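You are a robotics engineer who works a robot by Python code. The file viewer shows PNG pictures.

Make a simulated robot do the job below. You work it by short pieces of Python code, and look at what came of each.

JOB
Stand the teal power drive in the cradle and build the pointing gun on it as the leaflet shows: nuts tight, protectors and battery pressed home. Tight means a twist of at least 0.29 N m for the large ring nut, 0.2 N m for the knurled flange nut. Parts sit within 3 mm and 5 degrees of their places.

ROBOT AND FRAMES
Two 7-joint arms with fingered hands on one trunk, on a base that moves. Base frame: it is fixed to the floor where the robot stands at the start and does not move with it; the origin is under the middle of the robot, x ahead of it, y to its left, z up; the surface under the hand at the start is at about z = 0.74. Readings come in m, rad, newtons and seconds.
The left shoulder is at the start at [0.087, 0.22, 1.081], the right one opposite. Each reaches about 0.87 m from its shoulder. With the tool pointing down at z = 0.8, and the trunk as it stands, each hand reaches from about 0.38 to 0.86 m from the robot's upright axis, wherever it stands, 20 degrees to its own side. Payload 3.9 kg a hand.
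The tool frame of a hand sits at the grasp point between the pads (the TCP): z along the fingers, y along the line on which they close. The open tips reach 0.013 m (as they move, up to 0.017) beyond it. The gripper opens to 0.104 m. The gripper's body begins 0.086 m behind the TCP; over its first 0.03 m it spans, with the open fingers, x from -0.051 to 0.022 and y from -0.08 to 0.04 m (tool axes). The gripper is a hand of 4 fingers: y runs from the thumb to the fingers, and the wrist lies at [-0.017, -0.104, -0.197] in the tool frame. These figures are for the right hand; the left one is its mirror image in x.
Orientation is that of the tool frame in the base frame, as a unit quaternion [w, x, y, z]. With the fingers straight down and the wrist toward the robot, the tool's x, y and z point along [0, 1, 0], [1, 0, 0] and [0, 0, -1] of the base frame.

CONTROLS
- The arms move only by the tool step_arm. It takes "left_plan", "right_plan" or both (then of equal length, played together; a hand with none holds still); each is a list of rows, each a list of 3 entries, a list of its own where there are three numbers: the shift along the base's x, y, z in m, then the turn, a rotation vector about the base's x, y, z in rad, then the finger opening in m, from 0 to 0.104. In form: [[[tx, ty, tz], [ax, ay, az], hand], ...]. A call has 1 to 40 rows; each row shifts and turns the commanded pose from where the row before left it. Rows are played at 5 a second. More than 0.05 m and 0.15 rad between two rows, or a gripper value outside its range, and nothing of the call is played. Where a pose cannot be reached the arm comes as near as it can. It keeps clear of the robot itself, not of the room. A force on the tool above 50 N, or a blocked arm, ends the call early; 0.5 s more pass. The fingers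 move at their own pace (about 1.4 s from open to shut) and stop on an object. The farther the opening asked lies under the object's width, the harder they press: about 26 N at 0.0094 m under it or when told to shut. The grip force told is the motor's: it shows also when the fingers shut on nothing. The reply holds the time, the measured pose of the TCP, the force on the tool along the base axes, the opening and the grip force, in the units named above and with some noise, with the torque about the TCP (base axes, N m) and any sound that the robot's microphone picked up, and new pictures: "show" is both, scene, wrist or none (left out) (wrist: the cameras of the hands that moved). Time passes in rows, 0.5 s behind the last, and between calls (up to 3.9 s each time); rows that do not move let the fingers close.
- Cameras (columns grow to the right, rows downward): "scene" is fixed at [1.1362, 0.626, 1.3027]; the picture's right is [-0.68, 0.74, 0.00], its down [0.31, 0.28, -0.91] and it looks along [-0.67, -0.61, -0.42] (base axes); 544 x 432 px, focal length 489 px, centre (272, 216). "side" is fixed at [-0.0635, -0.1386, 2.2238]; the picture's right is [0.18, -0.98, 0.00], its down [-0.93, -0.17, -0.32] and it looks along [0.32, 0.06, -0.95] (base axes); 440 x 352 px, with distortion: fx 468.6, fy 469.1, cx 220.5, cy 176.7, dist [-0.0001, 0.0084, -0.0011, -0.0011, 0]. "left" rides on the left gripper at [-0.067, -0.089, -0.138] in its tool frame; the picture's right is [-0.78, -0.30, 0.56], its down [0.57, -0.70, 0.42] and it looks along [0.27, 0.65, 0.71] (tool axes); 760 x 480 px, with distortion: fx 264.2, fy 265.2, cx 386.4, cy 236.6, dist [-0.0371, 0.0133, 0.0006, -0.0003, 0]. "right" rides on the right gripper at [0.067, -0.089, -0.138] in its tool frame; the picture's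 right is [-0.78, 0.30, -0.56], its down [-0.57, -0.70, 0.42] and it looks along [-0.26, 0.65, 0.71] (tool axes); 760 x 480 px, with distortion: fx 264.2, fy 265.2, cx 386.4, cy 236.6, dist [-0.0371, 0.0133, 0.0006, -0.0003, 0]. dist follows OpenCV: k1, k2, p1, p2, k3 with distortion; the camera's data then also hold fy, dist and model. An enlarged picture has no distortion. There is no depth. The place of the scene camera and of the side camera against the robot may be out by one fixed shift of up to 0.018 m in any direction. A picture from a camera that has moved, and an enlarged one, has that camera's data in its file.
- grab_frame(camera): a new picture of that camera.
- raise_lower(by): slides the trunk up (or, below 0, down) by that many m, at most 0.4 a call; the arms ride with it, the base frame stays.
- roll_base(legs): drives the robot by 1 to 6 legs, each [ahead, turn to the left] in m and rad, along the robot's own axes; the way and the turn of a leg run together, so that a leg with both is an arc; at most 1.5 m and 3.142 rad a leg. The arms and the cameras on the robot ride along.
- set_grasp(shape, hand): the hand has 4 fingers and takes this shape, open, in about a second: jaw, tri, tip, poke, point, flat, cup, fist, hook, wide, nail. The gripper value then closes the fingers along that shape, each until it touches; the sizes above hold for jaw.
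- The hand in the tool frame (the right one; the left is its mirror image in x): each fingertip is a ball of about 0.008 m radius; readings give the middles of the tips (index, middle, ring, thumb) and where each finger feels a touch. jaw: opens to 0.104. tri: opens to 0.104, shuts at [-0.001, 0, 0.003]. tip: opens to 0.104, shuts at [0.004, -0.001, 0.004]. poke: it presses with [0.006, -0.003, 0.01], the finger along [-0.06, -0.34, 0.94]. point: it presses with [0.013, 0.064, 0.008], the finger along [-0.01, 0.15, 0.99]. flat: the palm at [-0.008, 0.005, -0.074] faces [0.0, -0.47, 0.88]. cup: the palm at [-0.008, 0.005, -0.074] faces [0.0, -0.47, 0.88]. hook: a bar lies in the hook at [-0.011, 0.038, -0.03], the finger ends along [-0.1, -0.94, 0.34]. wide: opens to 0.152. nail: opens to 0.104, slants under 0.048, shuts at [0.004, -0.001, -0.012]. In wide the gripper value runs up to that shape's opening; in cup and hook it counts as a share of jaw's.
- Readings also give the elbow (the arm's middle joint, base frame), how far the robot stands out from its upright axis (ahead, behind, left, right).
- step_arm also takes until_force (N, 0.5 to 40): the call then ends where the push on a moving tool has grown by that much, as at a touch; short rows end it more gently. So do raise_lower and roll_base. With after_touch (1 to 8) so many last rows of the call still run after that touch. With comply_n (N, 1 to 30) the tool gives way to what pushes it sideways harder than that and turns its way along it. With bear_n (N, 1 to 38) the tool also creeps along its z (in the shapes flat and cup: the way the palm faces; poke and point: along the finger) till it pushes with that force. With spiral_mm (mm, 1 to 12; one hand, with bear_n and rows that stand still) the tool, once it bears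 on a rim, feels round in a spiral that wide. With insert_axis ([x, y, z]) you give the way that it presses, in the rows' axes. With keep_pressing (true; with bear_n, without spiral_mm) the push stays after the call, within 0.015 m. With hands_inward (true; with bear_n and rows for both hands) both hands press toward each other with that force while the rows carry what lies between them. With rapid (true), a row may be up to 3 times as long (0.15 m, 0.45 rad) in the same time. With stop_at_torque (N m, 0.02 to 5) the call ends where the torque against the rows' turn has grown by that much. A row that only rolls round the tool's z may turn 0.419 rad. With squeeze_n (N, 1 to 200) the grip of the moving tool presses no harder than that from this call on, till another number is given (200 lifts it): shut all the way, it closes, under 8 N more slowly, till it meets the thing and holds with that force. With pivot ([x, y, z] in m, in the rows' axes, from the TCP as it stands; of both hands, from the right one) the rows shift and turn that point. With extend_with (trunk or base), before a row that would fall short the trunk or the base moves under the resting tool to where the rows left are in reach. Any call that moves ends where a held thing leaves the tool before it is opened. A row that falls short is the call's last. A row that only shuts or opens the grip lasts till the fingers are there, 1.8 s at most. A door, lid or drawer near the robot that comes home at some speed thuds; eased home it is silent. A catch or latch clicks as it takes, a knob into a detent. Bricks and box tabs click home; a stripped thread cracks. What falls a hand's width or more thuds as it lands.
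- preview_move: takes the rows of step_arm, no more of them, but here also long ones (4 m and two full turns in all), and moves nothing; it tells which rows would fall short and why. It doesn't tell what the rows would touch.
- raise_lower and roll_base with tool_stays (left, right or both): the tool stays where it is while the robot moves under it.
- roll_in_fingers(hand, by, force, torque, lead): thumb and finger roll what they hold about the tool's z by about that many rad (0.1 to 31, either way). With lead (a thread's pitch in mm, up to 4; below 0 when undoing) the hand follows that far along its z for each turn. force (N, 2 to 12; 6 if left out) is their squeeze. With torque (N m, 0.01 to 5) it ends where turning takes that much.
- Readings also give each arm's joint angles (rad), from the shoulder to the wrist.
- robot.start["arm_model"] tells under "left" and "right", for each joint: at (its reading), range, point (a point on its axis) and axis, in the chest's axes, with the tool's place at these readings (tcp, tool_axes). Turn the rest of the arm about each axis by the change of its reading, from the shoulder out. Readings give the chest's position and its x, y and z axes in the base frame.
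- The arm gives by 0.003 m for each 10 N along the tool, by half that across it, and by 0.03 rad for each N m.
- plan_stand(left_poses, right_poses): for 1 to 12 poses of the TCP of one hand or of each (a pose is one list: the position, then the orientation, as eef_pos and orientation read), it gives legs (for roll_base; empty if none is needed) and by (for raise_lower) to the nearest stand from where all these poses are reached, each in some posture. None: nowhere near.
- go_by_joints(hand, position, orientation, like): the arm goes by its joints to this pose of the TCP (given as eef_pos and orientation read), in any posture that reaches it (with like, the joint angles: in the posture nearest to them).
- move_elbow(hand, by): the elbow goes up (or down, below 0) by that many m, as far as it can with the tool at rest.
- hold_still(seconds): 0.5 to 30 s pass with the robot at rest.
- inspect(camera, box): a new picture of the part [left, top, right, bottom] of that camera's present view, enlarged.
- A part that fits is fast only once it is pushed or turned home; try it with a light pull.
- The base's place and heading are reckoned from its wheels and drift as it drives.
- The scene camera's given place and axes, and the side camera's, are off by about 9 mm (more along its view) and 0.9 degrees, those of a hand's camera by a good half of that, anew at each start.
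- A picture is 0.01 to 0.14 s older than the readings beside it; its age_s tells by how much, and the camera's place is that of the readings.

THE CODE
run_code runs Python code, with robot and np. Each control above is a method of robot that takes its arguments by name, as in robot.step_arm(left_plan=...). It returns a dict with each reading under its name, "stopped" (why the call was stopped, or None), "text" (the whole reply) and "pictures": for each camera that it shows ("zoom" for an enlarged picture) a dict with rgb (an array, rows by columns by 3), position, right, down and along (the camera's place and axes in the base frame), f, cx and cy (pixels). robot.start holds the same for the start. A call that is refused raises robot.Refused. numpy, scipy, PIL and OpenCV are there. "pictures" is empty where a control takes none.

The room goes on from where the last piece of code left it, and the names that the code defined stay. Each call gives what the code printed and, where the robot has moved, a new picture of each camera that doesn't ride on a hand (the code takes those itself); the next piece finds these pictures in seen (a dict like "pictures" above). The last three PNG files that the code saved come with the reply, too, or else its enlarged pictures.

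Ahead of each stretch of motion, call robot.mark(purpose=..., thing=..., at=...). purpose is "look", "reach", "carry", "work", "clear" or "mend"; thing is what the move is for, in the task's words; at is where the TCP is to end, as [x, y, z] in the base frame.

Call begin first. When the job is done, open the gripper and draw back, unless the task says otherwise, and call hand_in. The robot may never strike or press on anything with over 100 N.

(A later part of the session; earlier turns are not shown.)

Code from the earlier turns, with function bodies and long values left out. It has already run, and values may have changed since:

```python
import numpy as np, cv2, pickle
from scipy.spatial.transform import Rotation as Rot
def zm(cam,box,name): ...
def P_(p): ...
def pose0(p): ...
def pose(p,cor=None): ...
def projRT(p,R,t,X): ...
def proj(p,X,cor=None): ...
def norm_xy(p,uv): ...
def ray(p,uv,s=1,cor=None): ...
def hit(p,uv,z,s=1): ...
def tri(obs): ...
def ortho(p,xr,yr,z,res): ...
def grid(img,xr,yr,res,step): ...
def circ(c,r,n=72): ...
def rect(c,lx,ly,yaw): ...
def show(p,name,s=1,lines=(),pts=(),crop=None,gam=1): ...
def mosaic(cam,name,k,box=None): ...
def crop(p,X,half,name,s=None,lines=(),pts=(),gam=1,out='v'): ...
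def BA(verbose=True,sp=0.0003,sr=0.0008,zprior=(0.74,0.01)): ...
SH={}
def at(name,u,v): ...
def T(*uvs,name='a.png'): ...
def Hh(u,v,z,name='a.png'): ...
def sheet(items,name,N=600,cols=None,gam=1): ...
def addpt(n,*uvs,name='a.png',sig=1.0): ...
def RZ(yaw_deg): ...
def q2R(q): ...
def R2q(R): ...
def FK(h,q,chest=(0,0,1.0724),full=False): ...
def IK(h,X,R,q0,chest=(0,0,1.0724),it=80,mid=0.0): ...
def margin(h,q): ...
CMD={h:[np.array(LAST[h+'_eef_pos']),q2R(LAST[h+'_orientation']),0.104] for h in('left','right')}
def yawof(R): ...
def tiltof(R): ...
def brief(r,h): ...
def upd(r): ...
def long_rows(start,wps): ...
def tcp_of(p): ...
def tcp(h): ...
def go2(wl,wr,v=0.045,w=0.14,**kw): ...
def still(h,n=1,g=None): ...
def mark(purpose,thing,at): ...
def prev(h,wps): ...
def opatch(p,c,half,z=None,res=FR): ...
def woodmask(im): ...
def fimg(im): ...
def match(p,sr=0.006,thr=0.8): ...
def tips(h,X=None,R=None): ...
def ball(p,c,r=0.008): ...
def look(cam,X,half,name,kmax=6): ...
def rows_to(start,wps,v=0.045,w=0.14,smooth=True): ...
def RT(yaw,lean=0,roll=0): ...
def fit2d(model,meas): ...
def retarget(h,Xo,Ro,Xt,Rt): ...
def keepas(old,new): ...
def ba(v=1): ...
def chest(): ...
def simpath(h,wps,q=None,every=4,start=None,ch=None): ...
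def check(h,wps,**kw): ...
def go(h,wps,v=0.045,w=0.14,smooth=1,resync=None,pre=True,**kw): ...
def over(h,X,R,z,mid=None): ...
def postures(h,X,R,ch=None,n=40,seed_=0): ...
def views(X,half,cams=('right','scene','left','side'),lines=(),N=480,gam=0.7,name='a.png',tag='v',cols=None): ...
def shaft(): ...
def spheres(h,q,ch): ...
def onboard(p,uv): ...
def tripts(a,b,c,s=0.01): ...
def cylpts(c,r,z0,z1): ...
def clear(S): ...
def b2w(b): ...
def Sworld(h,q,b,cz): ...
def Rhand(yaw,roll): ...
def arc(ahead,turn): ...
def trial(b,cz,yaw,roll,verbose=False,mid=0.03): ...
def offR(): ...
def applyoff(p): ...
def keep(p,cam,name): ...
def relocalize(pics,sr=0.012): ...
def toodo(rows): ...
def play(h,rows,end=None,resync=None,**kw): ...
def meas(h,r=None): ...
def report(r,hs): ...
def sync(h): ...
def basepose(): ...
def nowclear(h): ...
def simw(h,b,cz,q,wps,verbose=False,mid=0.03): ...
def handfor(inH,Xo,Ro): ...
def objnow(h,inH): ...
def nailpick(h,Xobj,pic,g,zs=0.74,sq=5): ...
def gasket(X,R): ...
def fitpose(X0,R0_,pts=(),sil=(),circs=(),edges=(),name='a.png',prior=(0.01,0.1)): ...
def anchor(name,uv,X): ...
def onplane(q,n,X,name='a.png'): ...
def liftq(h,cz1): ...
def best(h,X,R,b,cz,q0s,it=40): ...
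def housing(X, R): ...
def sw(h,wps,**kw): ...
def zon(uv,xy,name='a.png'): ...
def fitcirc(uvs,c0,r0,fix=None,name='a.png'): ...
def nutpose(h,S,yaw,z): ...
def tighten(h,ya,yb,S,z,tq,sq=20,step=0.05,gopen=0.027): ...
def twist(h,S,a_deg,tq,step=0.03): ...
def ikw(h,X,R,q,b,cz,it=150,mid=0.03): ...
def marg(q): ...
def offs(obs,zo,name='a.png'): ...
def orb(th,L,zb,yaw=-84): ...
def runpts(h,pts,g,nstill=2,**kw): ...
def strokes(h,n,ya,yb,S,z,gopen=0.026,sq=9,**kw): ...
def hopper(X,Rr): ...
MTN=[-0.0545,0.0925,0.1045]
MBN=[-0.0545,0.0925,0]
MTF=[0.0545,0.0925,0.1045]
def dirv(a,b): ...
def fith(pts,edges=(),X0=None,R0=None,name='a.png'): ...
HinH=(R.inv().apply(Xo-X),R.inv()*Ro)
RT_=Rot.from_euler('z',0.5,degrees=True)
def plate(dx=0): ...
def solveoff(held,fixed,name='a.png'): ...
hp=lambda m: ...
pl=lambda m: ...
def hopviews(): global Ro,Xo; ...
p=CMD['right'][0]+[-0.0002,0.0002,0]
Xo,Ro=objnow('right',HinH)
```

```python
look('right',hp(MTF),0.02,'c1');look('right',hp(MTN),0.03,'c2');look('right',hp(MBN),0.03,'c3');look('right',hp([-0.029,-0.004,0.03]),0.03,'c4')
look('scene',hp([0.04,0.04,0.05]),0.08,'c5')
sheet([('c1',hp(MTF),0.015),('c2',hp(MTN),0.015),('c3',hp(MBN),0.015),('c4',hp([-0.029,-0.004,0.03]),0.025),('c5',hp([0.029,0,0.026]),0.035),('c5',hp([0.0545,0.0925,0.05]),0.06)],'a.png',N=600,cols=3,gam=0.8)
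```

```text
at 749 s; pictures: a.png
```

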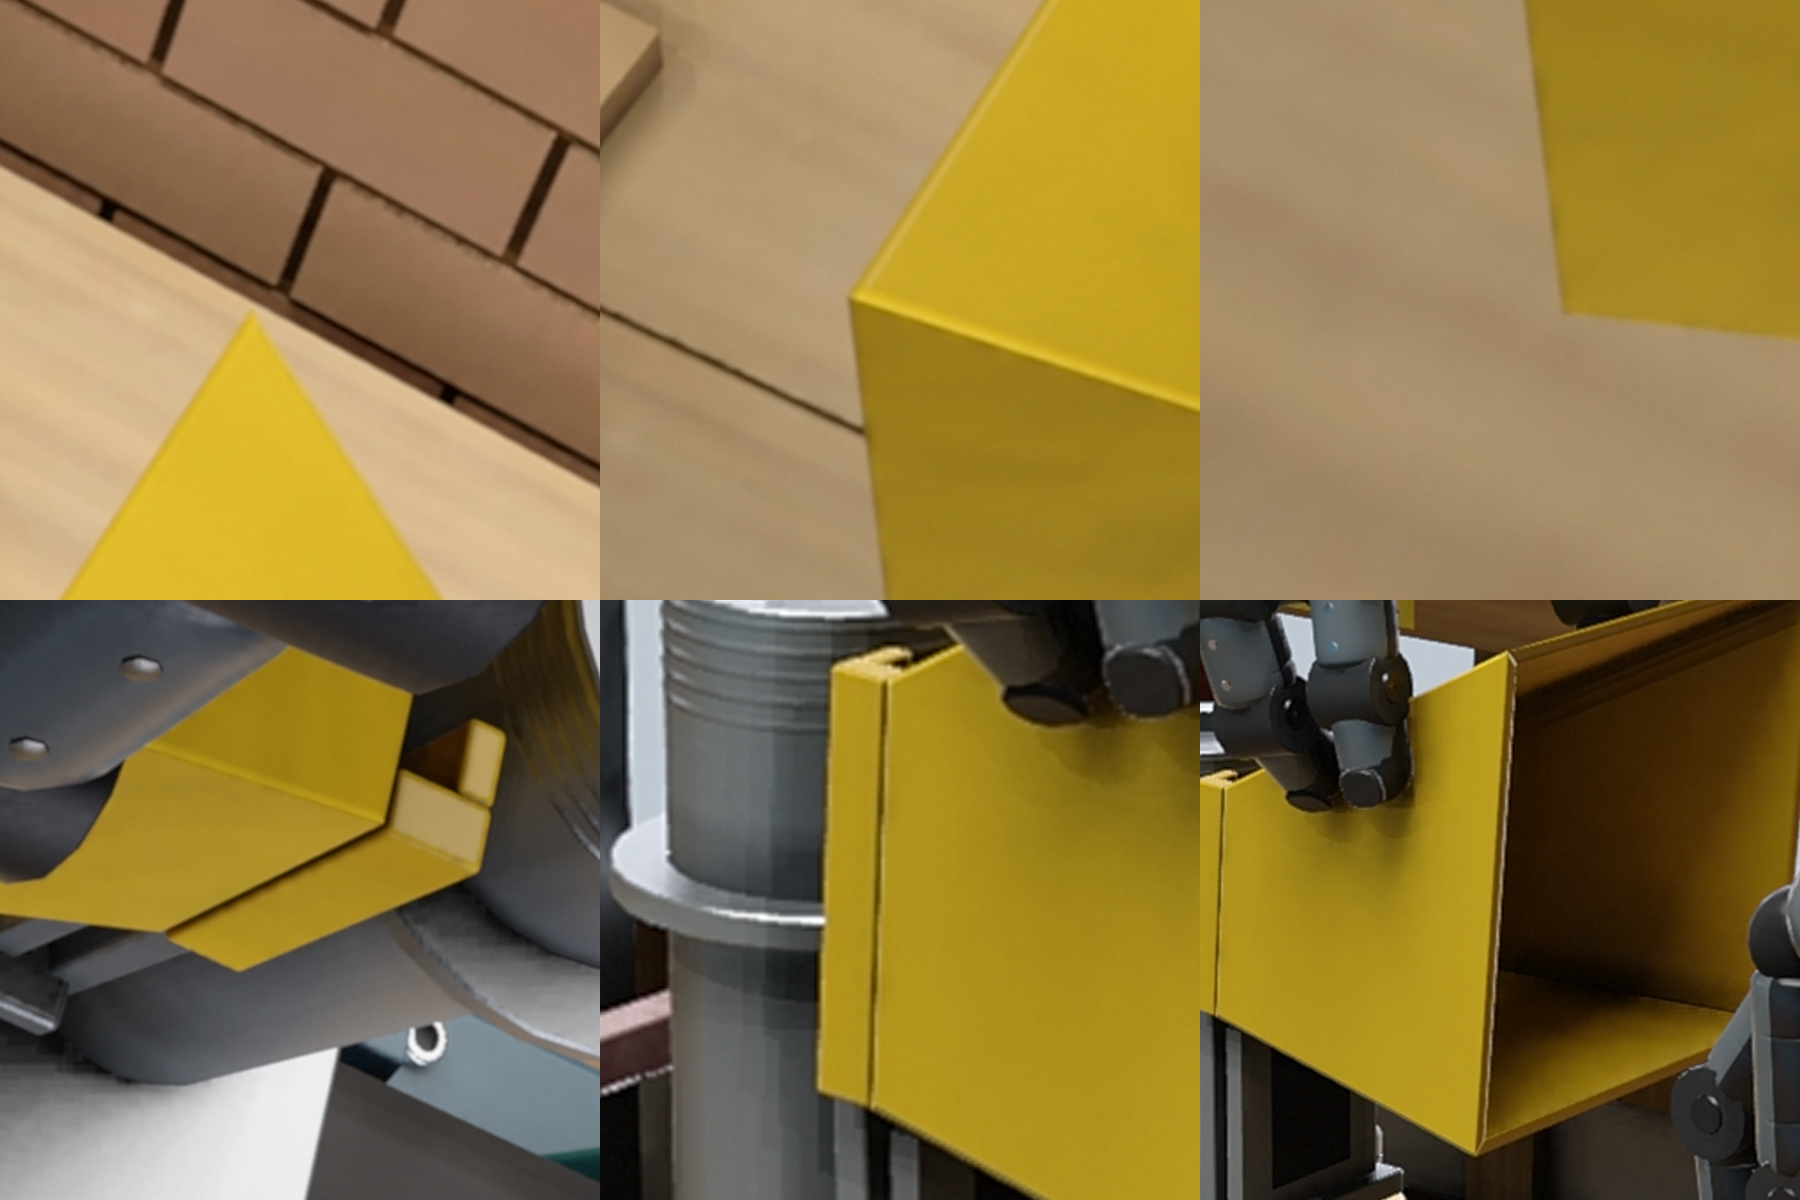

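```python
ptsR=[(MTF,(253,310)),(MTN,(849,297)),(MBN,(1564,313)),([-0.029,-0.008,0.052],(478,871)),([-0.029,-0.008,0],(240,971)),([-0.029,0,0],(165,934)),([-0.029,0,0.052],(388,824)),([-0.0185,-0.008,0.052],(507,730))]
Xf,Rf=fitpose(Xo,Ro,pts=ptsR,name='a.png')
print(Xf,Rf.as_euler('xyz',degrees=True))
ptsS=[([0.029,-0.008,0.052],(833,664)),([0.029,-0.008,0],(818,1091)),([0.029,0,0],(871,1107)),([0.0545,0.0925,0.1045],(1508,650)),([0.0545,0.0925,0],(1477,1156))]
Xg,Rg=fitpose(Xo,Ro,pts=ptsR+ptsS,name='a.png')
print(Xg,Rg.as_euler('xyz',degrees=True))
print(robot.hold_still.__doc__ if hasattr(robot.hold_still,'__doc__') else '')
```

```text
fit [0.4012 0.0253 0.9955] tilt xy deg [-0.48  3.1 ] yaw 0.45 err [0.2 0.1 0.1 0.3 0.1 0.2 0.2 0.2] []
[0.4012 0.0253 0.9955] [-3.1093 -0.4594  0.453 ]
fit [0.4018 0.0249 0.9938] tilt xy deg [-0.34  3.04] yaw 0.54 err [1.1 0.9 0.6 0.4 0.3 0.4 0.2 0.1 0.3 0.5 0.3 0.4 0.6] []
[0.4018 0.0249 0.9938] [-3.0422 -0.3093  0.5357]
None
at 749 s; pictures: none, as the robot has not moved
```

```python
Xh,Rh=tcp_of(PIC['c4']) if 'PIC' in globals() else tcp('right')
print(Xh, tcp('right')[0], CMD['right'][0])
HinH=(Rh.inv().apply(Xf-Xh),Rh.inv()*Rf)
Rc=CMD['right'][1]; Pc=CMD['right'][0].copy()
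dR=Rot.from_rotvec(np.radians([0,0.35,0]))
piv=Xf
P1=piv+dR.apply(Pc-piv)+np.array([0.0007,0,0.002]); P2=P1+np.array([0,0.005,0])
mark('mend','yellow hopper',P2)
r=go('right',[(P1,dR*Rc,0.0,0.002),(P2,dR*Rc,0.0,0.003)],smooth=0,pre=False)
hopviews()
```

```text
[0.4027 0.0756 1.0668] [0.4027 0.0756 1.0668] [0.4028 0.0754 1.0664]
right t 749.9 pos [0.4043 0.0805 1.0664] yaw 0.2 tilt [-0.8 13.4] -cmd [ 0.3  0.  -2. ] F [0.4, -0.2, -0.4] T [-0.03, -0.02, -0.01] open 0.0825 grip 14.5 q [ 2.2   0.59 -1.72  1.8   1.53 -0.81  1.59]
    right_touch: [[0.0119, 0.0425, 0.0045], [-0.0101, 0.0374, 0.0035], -, [0.0024, -0.0445, -0.0037]]
[0.4016 0.0296 0.9955]
at 750 s; pictures: scene, side, a.png
```

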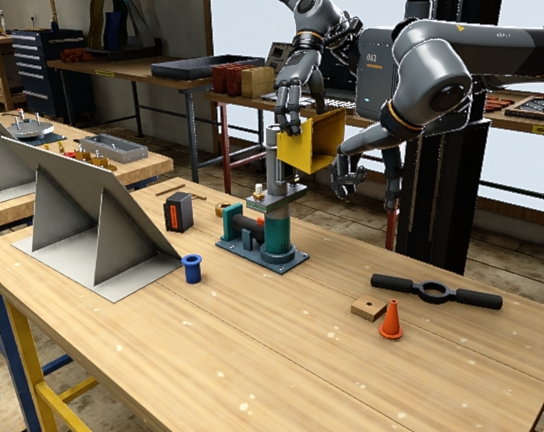

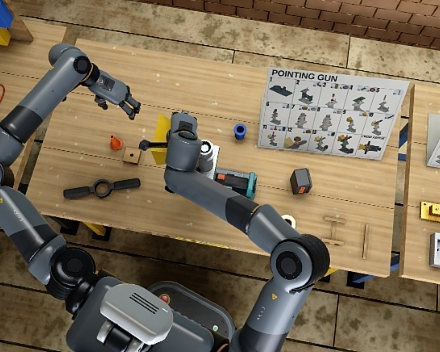

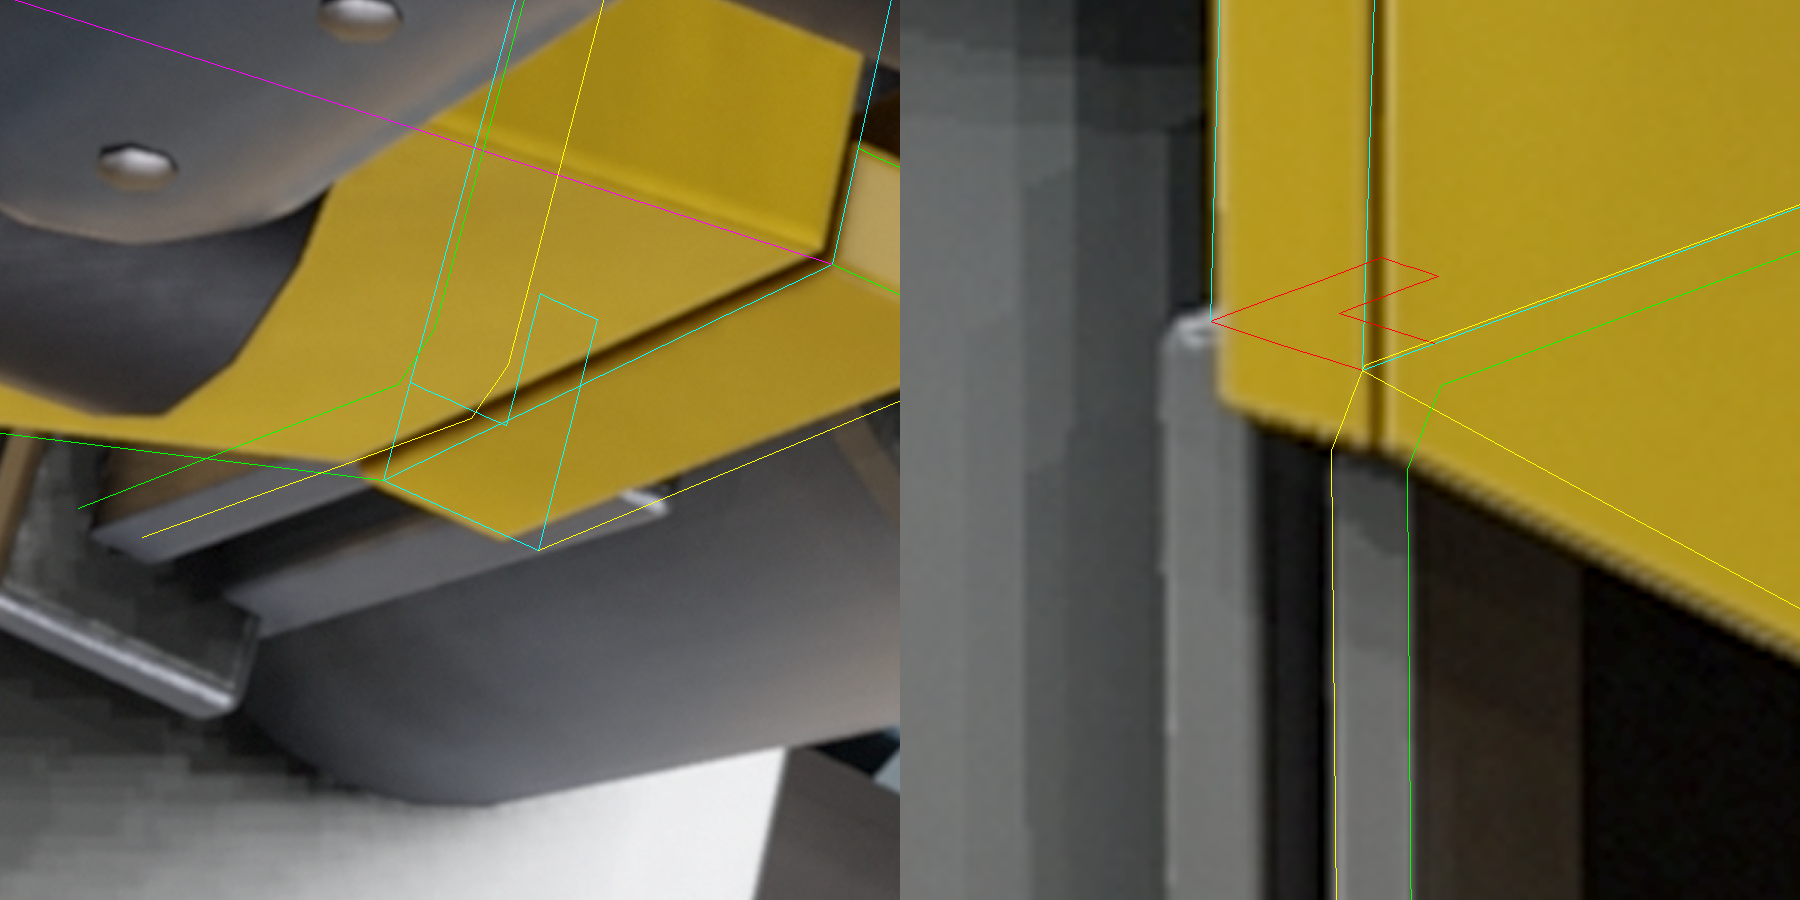

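```python
look('right',hp(MTF),0.02,'c1');look('right',hp(MTN),0.03,'c2');look('right',hp(MBN),0.03,'c3');look('right',hp([-0.029,-0.004,0.03]),0.03,'c4')
SHold=SH['a.png']
c5old=PIC['c5'] if 'PIC' in globals() else None
look('scene',hp([0.04,0.04,0.05]),0.08,'c6')
sheet([('c1',hp(MTF),0.015),('c2',hp(MTN),0.015),('c3',hp(MBN),0.015),('c4',hp([-0.029,-0.004,0.03]),0.025),('c6',[0.43,0.026,1.015],0.035),('c5',[0.43,0.026,1.015],0.035)],'a.png',N=600,cols=3,gam=0.8)
print(r.keys())
```

```text
dict_keys(['stopped', 'text', 'clock', 'left_eef_pos', 'left_orientation', 'left_contact_force', 'left_wrist_torque', 'left_opening', 'left_gripper_force', 'left_shape', 'left_fingertips', 'left_joint angles', 'left_elbow', 'right_eef_pos', 'right_orientation', 'right_contact_force', 'right_wrist_torque', 'right_opening', 'right_gripper_force', 'right_shape', 'right_fingertips', 'right_touch', 'right_joint angles', 'right_elbow', "right joints allow a turn about the tool's z of", 'trunk travel left (down, up)', 'robot x, y, heading', 'stands out', 'chest position', 'chest axes', 'pictures'])
at 750 s; pictures: a.png
```

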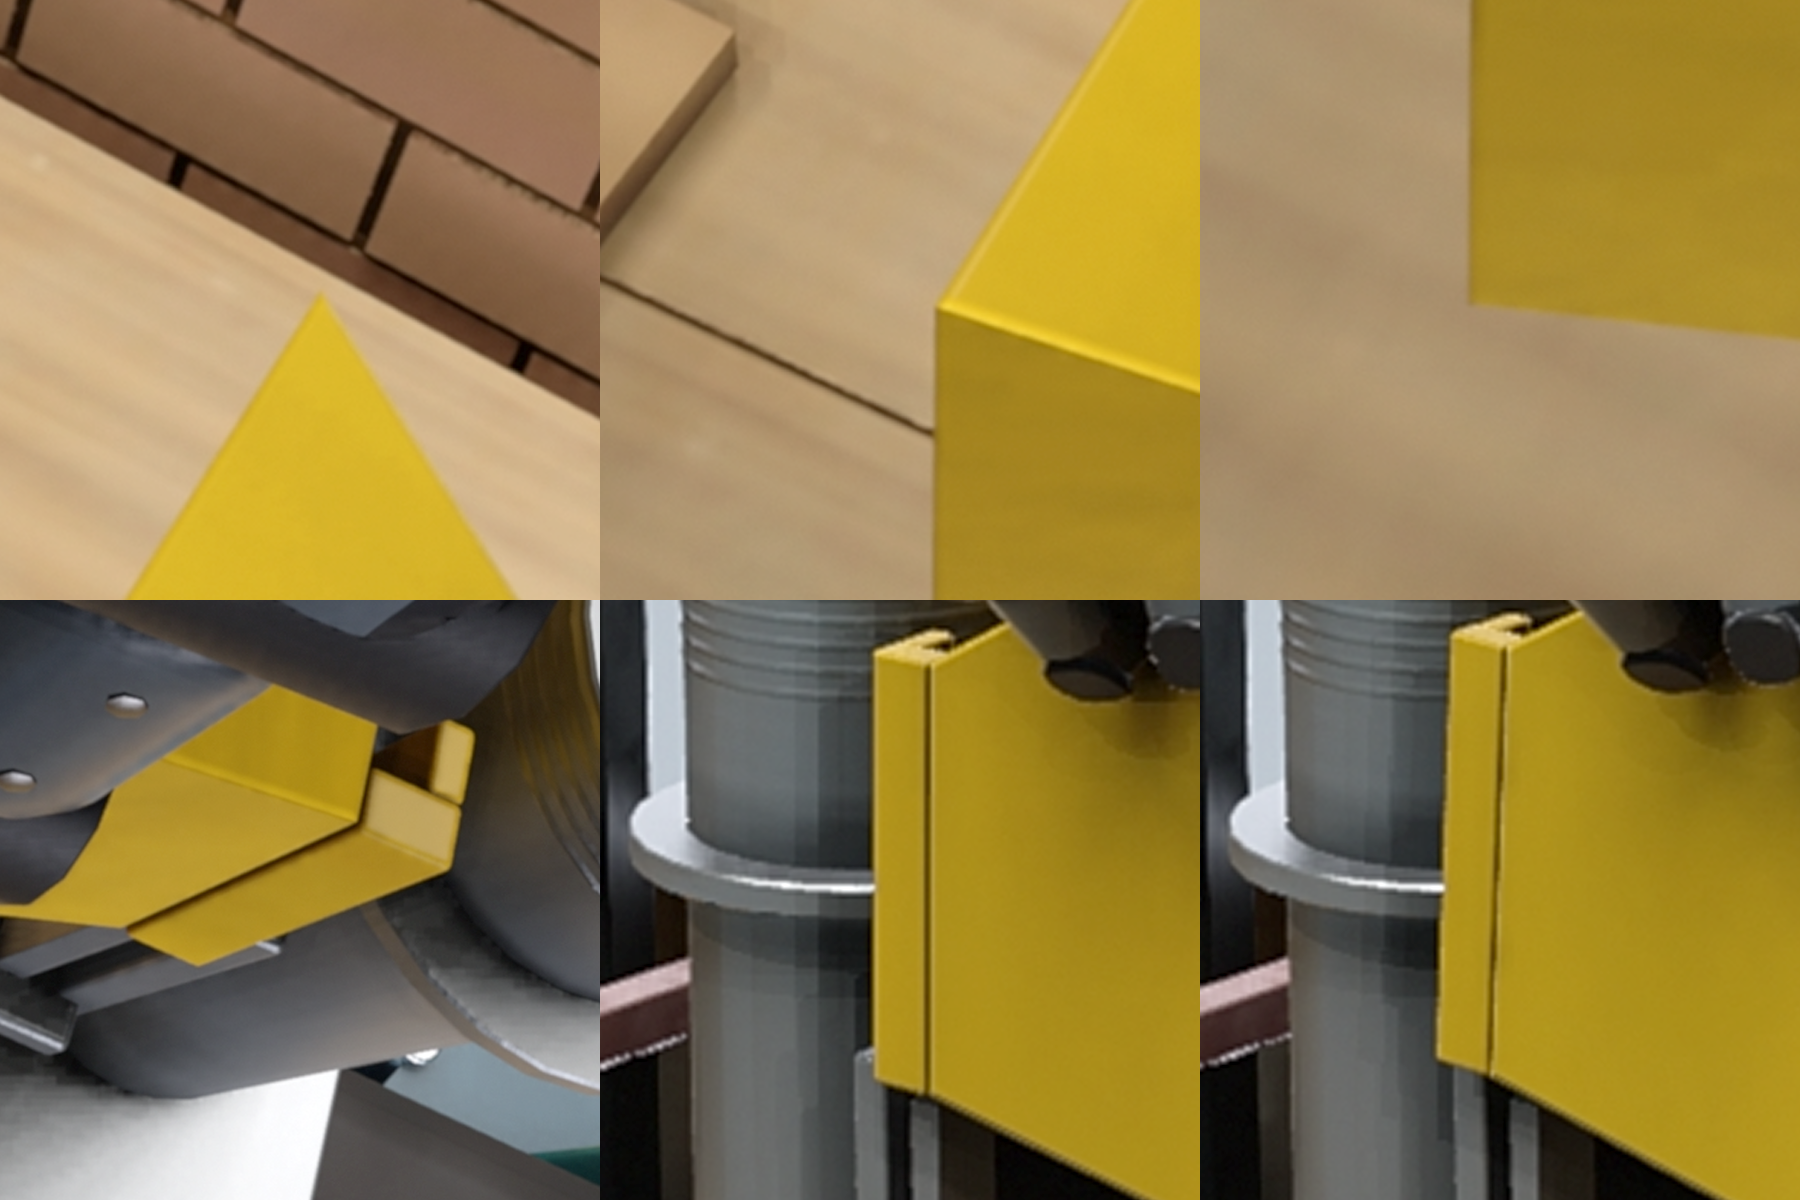

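```python
ptsR=[(MTF,(321,292)),(MTN,(936,304)),(MBN,(1470,303)),([-0.029,-0.008,0.052],(451,868)),([-0.029,-0.008,0],(199,966)),([-0.029,0,0],(127,929)),([-0.029,0,0.052],(360,821)),([-0.0185,-0.008,0.052],(476,729))]
Xf,Rf=fitpose(Xo,Ro,pts=ptsR,name='a.png')
print(Xf,Rf.as_euler('xyz',degrees=True))
ptsS=[([0.029,-0.008,0.052],(874,654)),([0.029,-0.008,0],(874,1079)),([0.029,0,0],(927,1095)),([0.029,0,0.052],(928,667))]
Xg,Rg=fitpose(Xo,Ro,pts=ptsR+ptsS,name='a.png')
print(Xg,Rg.as_euler('xyz',degrees=True))
print('now', zon((927,1095),(0.4024+0.029,0.0308)), 'before', zon((1491,1076),(0.4024+0.029,0.0258)), 'inner plate top', zon((866,1047),(0.4024+0.0235,0.0185)))
views([0.4024,0.026,0.995],0.035,cams=('left',),lines=plate(),N=900,cols=1,name='b.png',tag='w',gam=0.45)
```

```text
fit [0.4019 0.0312 0.9941] tilt xy deg [0.63 1.61] yaw 0.99 err [0.2 0.1 0.1 0.2 0.2 0.4 0.2 0.2] []
[0.4019 0.0312 0.9941] [-1.5975  0.6555  0.9881]
fit [0.4023 0.0307 0.993 ] tilt xy deg [0.71 1.72] yaw 0.91 err [0.8 0.5 0.7 0.3 0.3 0.3 0.1 0.  0.5 0.3 0.1 0.4] []
[0.4023 0.0307 0.993 ] [-1.7116  0.7397  0.9086]
now (np.float64(0.9925668474040186), np.float64(0.0002448461327567713)) before (np.float64(0.9938804072258633), np.float64(0.00020639844879148623)) inner plate top (np.float64(0.9946171432844076), np.float64(0.0013040792609955109))
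at 750 s; pictures: b.png
```

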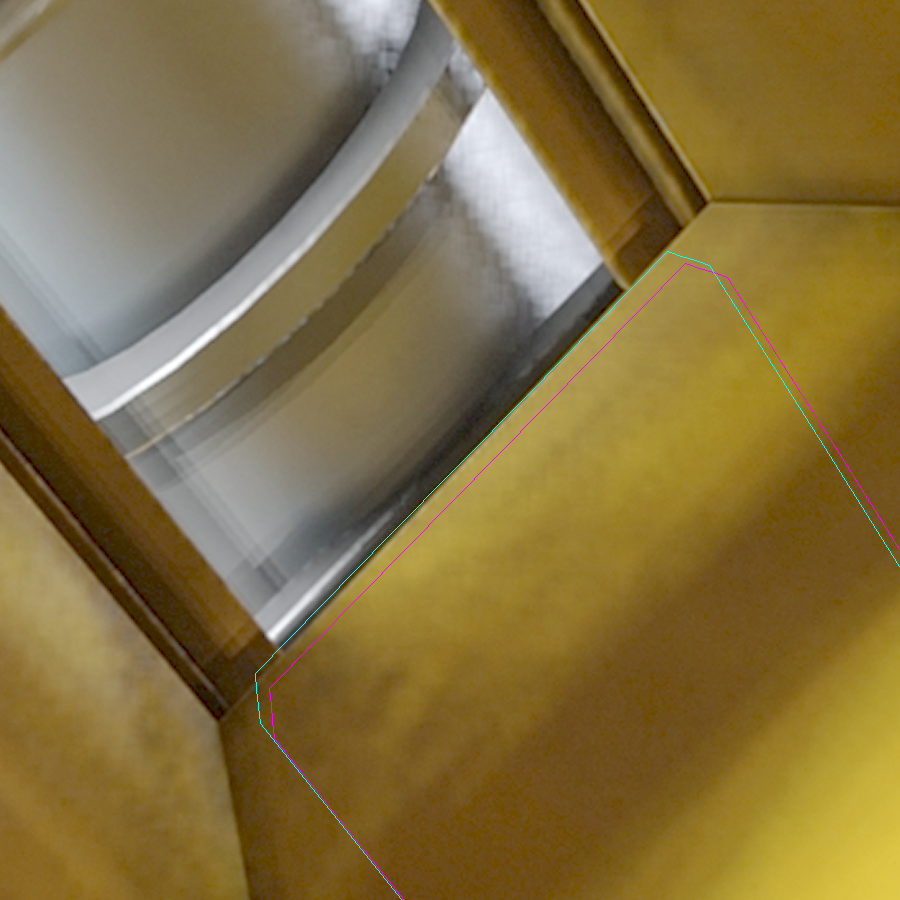

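```python
Xh,Rh=tcp('right'); HinH=(Rh.inv().apply(Xf-Xh),Rh.inv()*Rf)
Rc=CMD['right'][1]; Pc=CMD['right'][0].copy()
dR=Rot.from_rotvec(np.radians([0,-0.4,-0.3]))
piv=Xf
P1=piv+dR.apply(Pc-piv)+np.array([0.0,-0.001,-0.0015]); P2=P1+np.array([0,-0.0022,-0.0007])
mark('carry','yellow hopper',P2)
r=go('right',[(P1,dR*Rc,0.0,0.0006),(P2,dR*Rc,0.0,0.0004)],smooth=0,pre=False,until_force=1.6)
print(r['stopped'])
hopviews()
```

```text
right t 752.2 pos [0.4051 0.0755 1.0644] yaw -0.3 tilt [-0.3 13.8] -cmd [ 1.4 -1.8 -1.7] F [0.1, -0.2, -1.0] T [-0.02, -0.04, -0.05] open 0.0821 grip 14.9 q [ 2.19  0.6  -1.73  1.82  1.5  -0.8   1.62]
    right_touch: [[0.0118, 0.0422, 0.0035], [-0.0101, 0.0371, 0.0042], -, [0.0023, -0.0451, -0.0033]]
None
[0.4036 0.0276 0.9916]
at 752 s; pictures: scene, side, a.png
```

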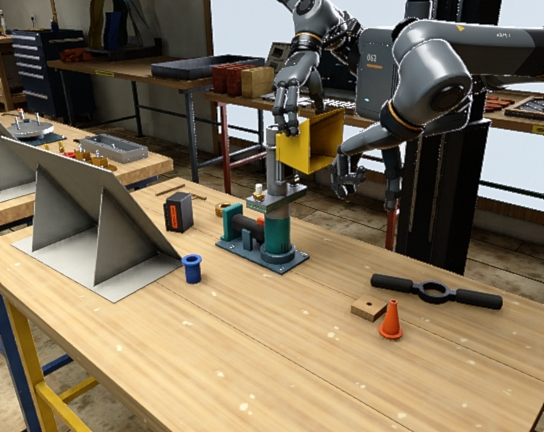

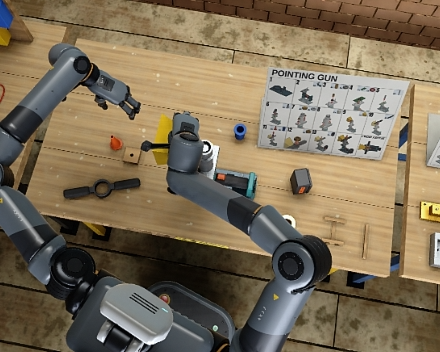

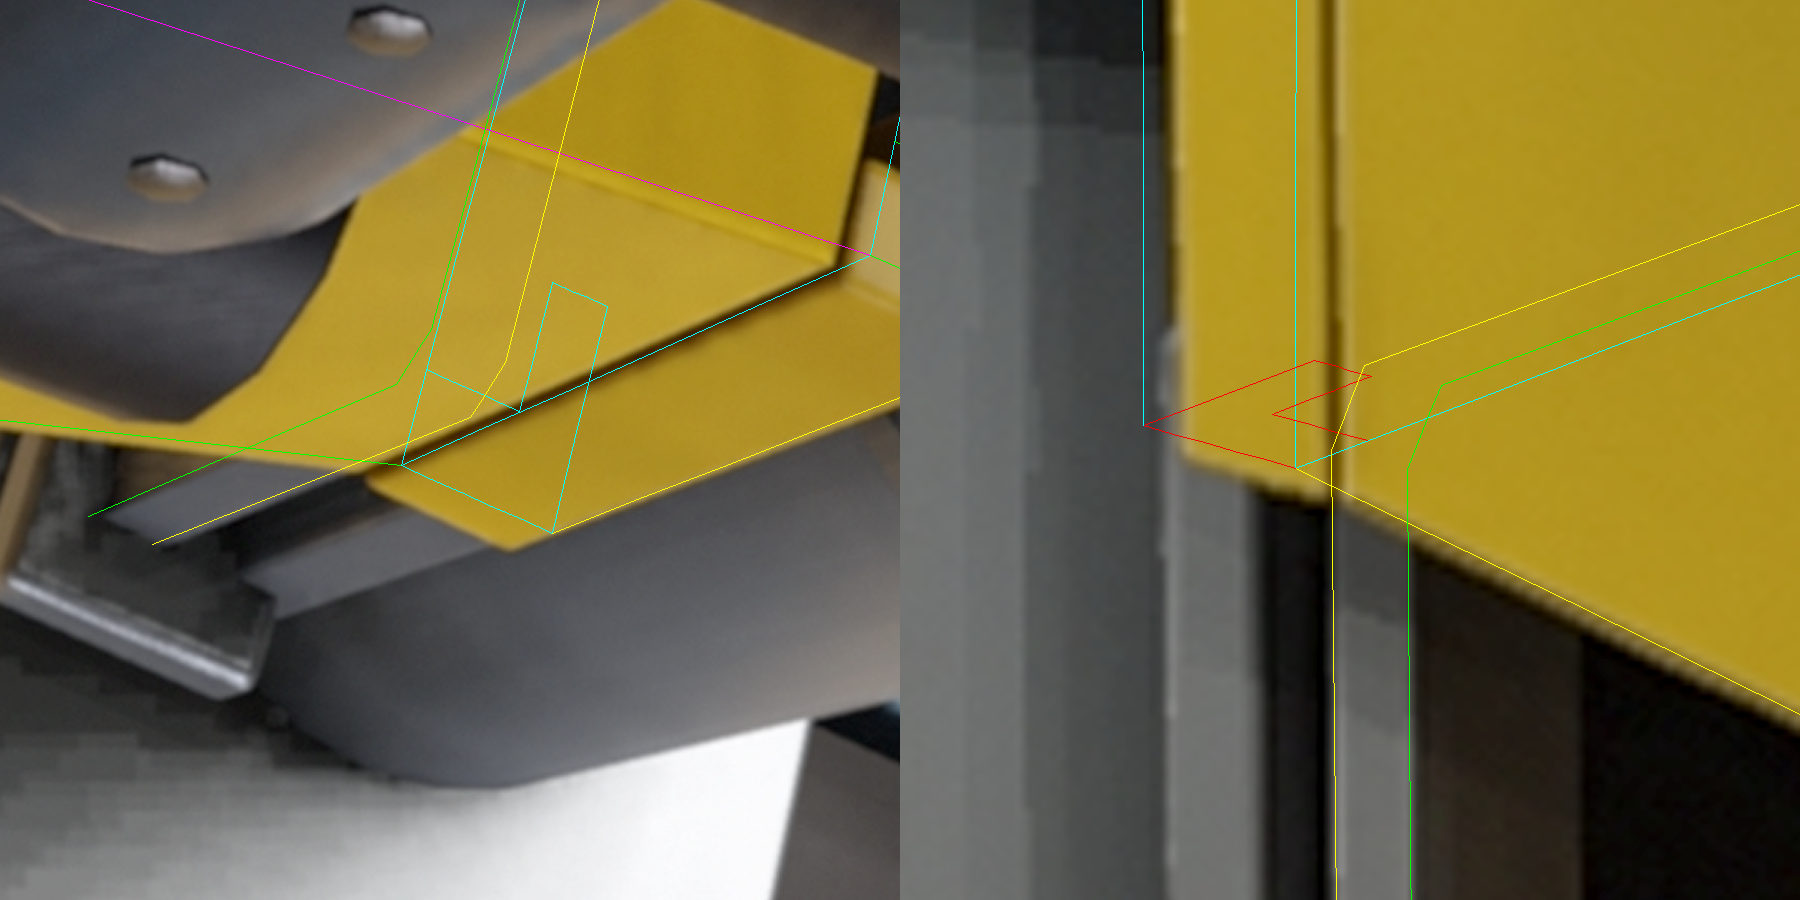

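```python
Rc=CMD['right'][1]; Pc=CMD['right'][0].copy()
P1=Pc+np.array([-0.0004,0.0004,-0.006]); P2=P1+np.array([0,0.0004,-0.016])
mark('carry','yellow hopper',P2)
r=go('right',[(P1,Rc,0.0,0.001),(P2,Rc,0.0,0.002)],smooth=0,pre=False,until_force=2.2)
print(r['stopped'])
Xo,Ro=objnow('right',HinH); print(Xo)
views([0.4024,0.03,1.0],0.07,cams=('right','scene'),lines=hopper(Xo,Ro)+plate(),N=800,cols=2,name='a.png')
```

```text
right t 755.8 pos [0.403  0.0766 1.0411] yaw -0.2 tilt [-0.4 13.8] -cmd [-0.3 -1.4 -3. ] F [0.6, -0.2, -0.7] T [-0.02, 0.01, -0.01] open 0.0821 grip 14.0 q [ 2.17  0.58 -1.76  1.84  1.43 -0.78  1.68]
    right_touch: [[0.0119, 0.0432, 0.0052], [-0.0108, 0.0373, 0.0047], -, [0.0003, -0.0455, -0.0033]]
None
[0.3999 0.0282 0.9681]
at 756 s; pictures: scene, side, a.png
```

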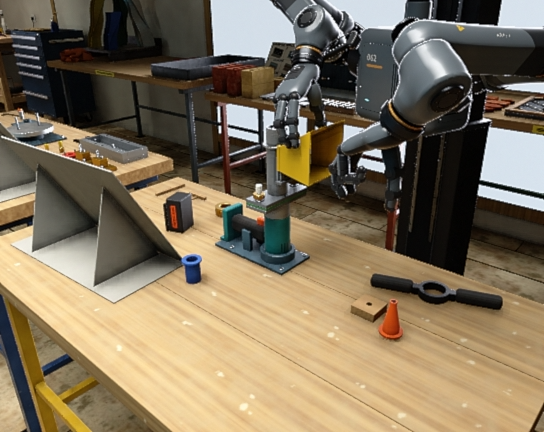

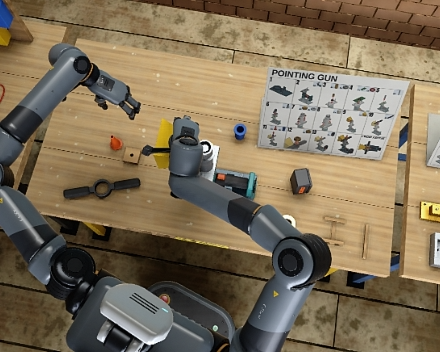

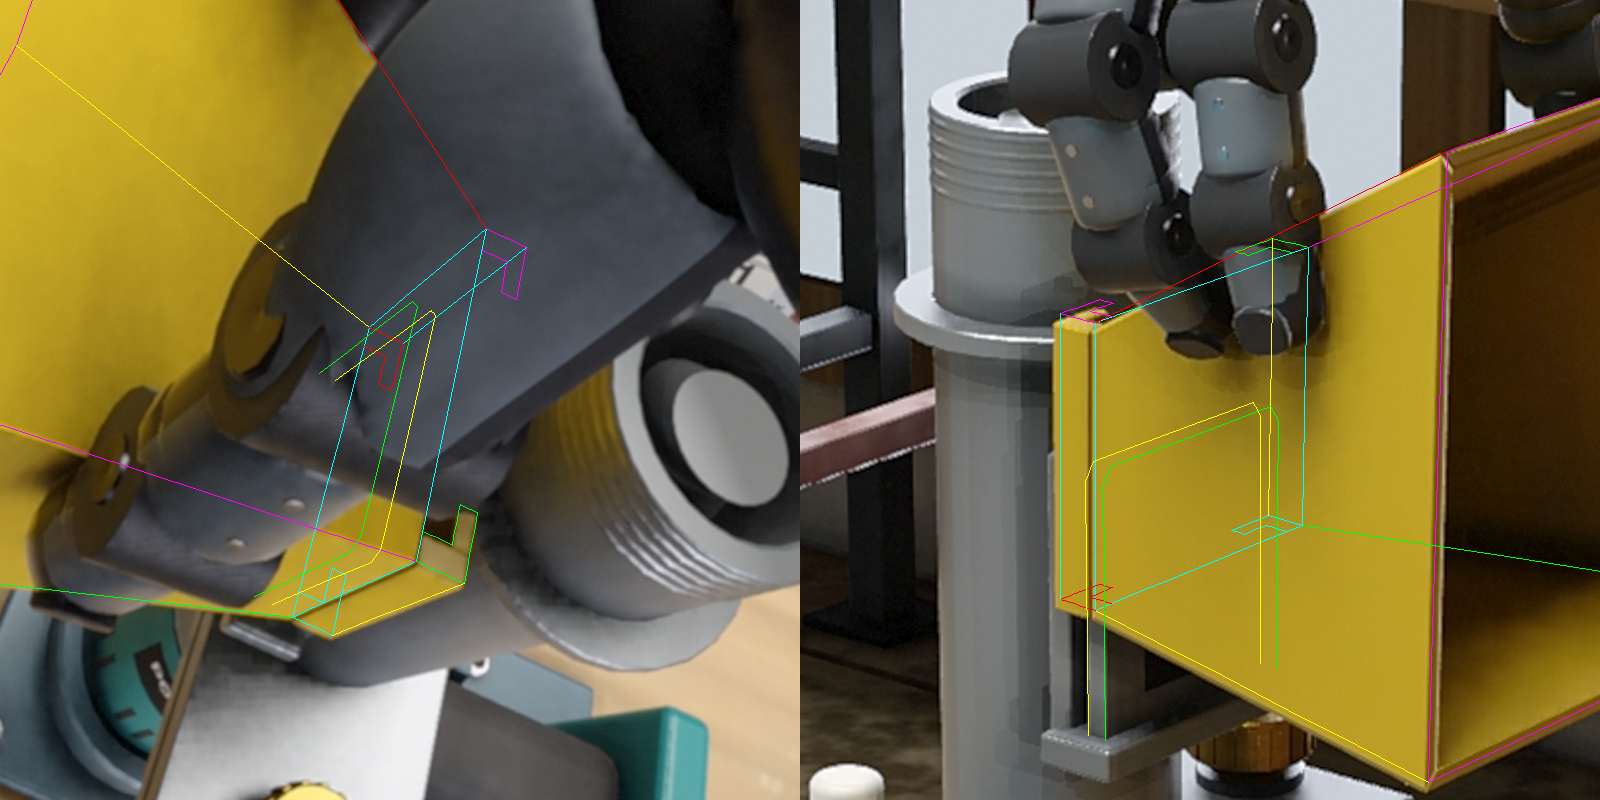

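```python
Rc=CMD['right'][1]; Pc=CMD['right'][0].copy()
P1=Pc+np.array([0.0003,0.0006,-0.021]); P2=P1+np.array([0,0.0,-0.009])
mark('carry','yellow hopper',P2)
r=go('right',[(P1,Rc,0.0,0.003),(P2,Rc,0.0,0.001)],smooth=0,pre=False,until_force=3.0)
print(r['stopped'], r.get('heard'))
Xo,Ro=objnow('right',HinH); print(Xo)
views([0.4024,0.03,0.99],0.07,cams=('right','scene'),lines=hopper(np.array([0.4024,0.0288,0.943]),RT_),N=800,cols=2,name='a.png')
```

```text
right t 757.1 pos [0.4039 0.077  1.0385] yaw -0.3 tilt [-0.3 13.7] -cmd [ 0.3 -1.6 24.4] F [-0.1, -0.5, -1.9] T [-0.07, -0.05, 0.01] open 0.0819 grip 14.2 q [ 2.16  0.58 -1.76  1.84  1.42 -0.78  1.68]
    right_touch: [[0.0114, 0.0428, 0.0052], [-0.0102, 0.0368, 0.0047], -, [0.0014, -0.0452, -0.0036]] | stopped in row 4 (right hand): the force on the tool changed by as much as was asked
stopped in row 4 (right hand): the force on the tool changed by as much as was asked; the commanded pose now lies on the row's line, as far along as the tool got None
[0.4017 0.0285 0.9659]
at 757 s; pictures: scene, side, a.png
```

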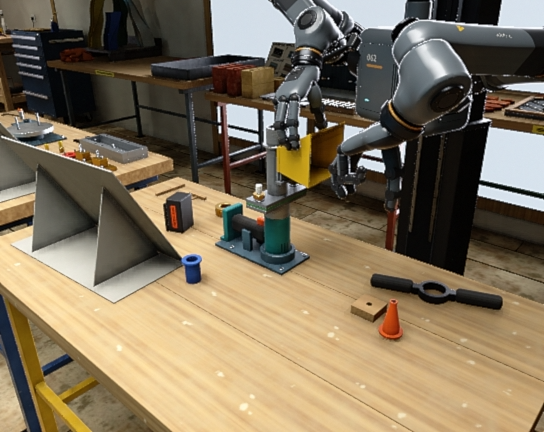

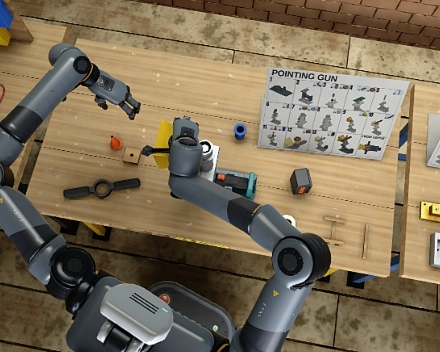

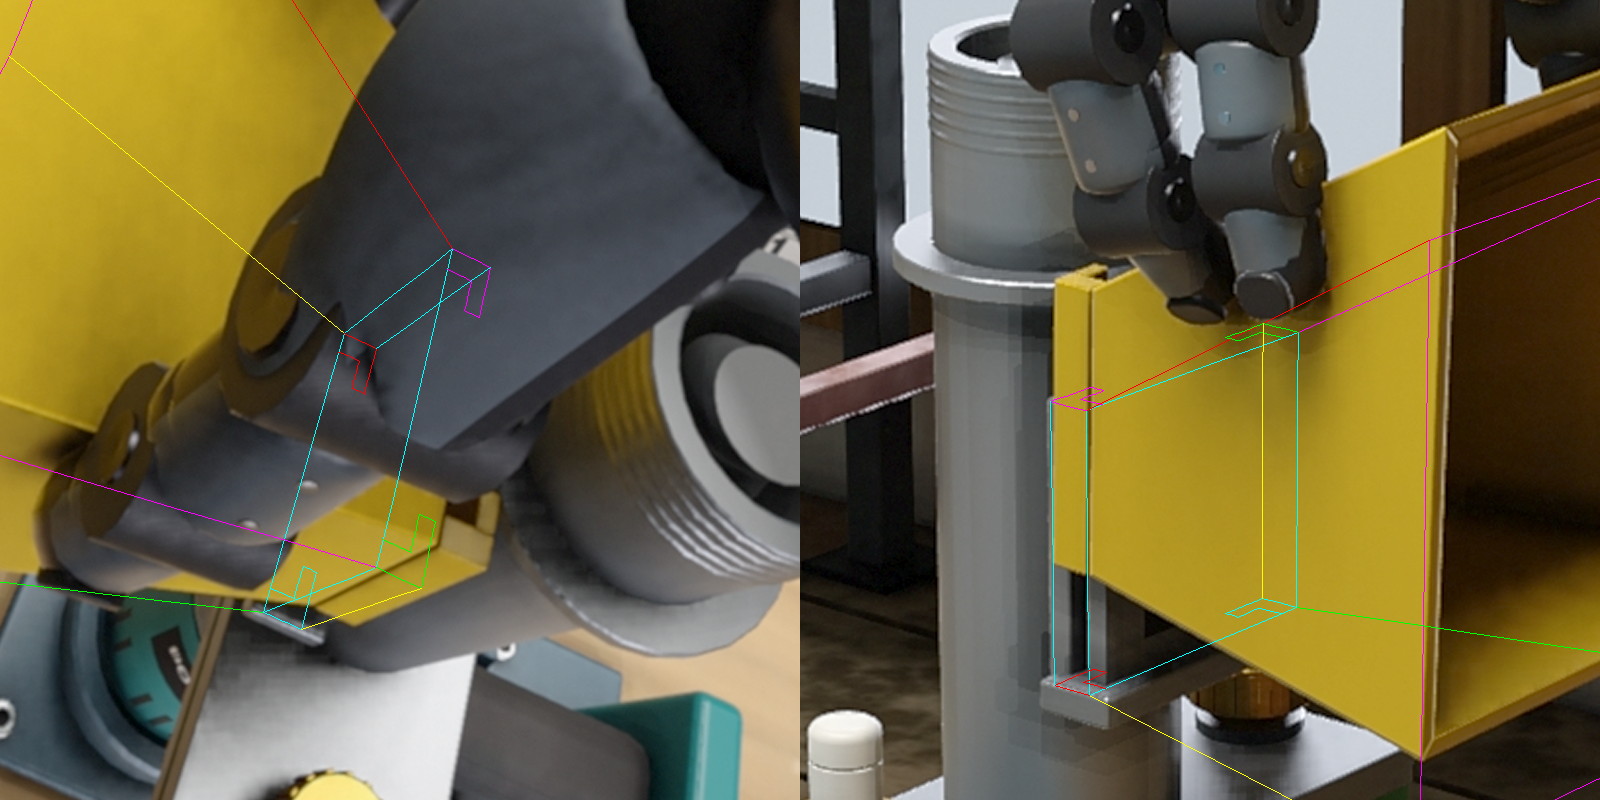

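```python
print(CMD['right'][0], tcp('right')[0])
Rc=CMD['right'][1]; Pc=CMD['right'][0].copy()
if abs(Pc[2]-tcp('right')[0][2])>0.006:
    sync('right'); Pc=CMD['right'][0].copy(); Rc=CMD['right'][1]; print('synced',Pc)
dR=Rot.from_rotvec(np.radians([1.4,0,0])); piv=np.array([0.4024,0.0265,0.98])
P1=piv+dR.apply(Pc-piv)+np.array([0,0,-0.002]); P2=P1+np.array([0,0,-0.018]); P3=P2+np.array([0,0,-0.008])
print(P1,P2,P3)
```

```text
[0.4039 0.077  1.0385] [0.4036 0.077  1.0388]
[0.4039 0.0756 1.0377] [0.4039 0.0756 1.0197] [0.4039 0.0756 1.0117]
at 757 s; pictures: none, as the robot has not moved
```

```python
mark('carry','yellow hopper',P3)
r=go('right',[(P1,dR*Rc,0.0,0.0006),(P2,dR*Rc,0.0,0.002),(P3,dR*Rc,0.0,0.001)],smooth=0,pre=False,until_force=4.0)
print(r['stopped'], r.get('heard'))
Xo,Ro=objnow('right',HinH); print(Xo)
views([0.4024,0.03,0.99],0.07,cams=('right','scene'),lines=hopper(np.array([0.4024,0.0288,0.943]),RT_),N=800,cols=2,name='a.png')
```

```text
right t 761.3 pos [0.4037 0.0762 1.0173] yaw -0.3 tilt [-0.  14.8] -cmd [-0.2  0.7  5.6] F [-0.1, 0.0, 1.3] T [-0.07, -0.06, 0.0] open 0.0819 grip 14.0 q [ 2.12  0.58 -1.78  1.87  1.32 -0.75  1.75]
    right_touch: [[0.0122, 0.0433, 0.0054], [-0.0094, 0.0369, 0.005], -, [0.0017, -0.0452, -0.0047]] | stopped in row 18 (right hand): the force on the tool changed by as much as was asked
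stopped in row 18 (right hand): the force on the tool changed by as much as was asked; the commanded pose now lies on the row's line, as far along as the tool got None
[0.4019 0.0293 0.9431]
at 761 s; pictures: scene, side, a.png
```

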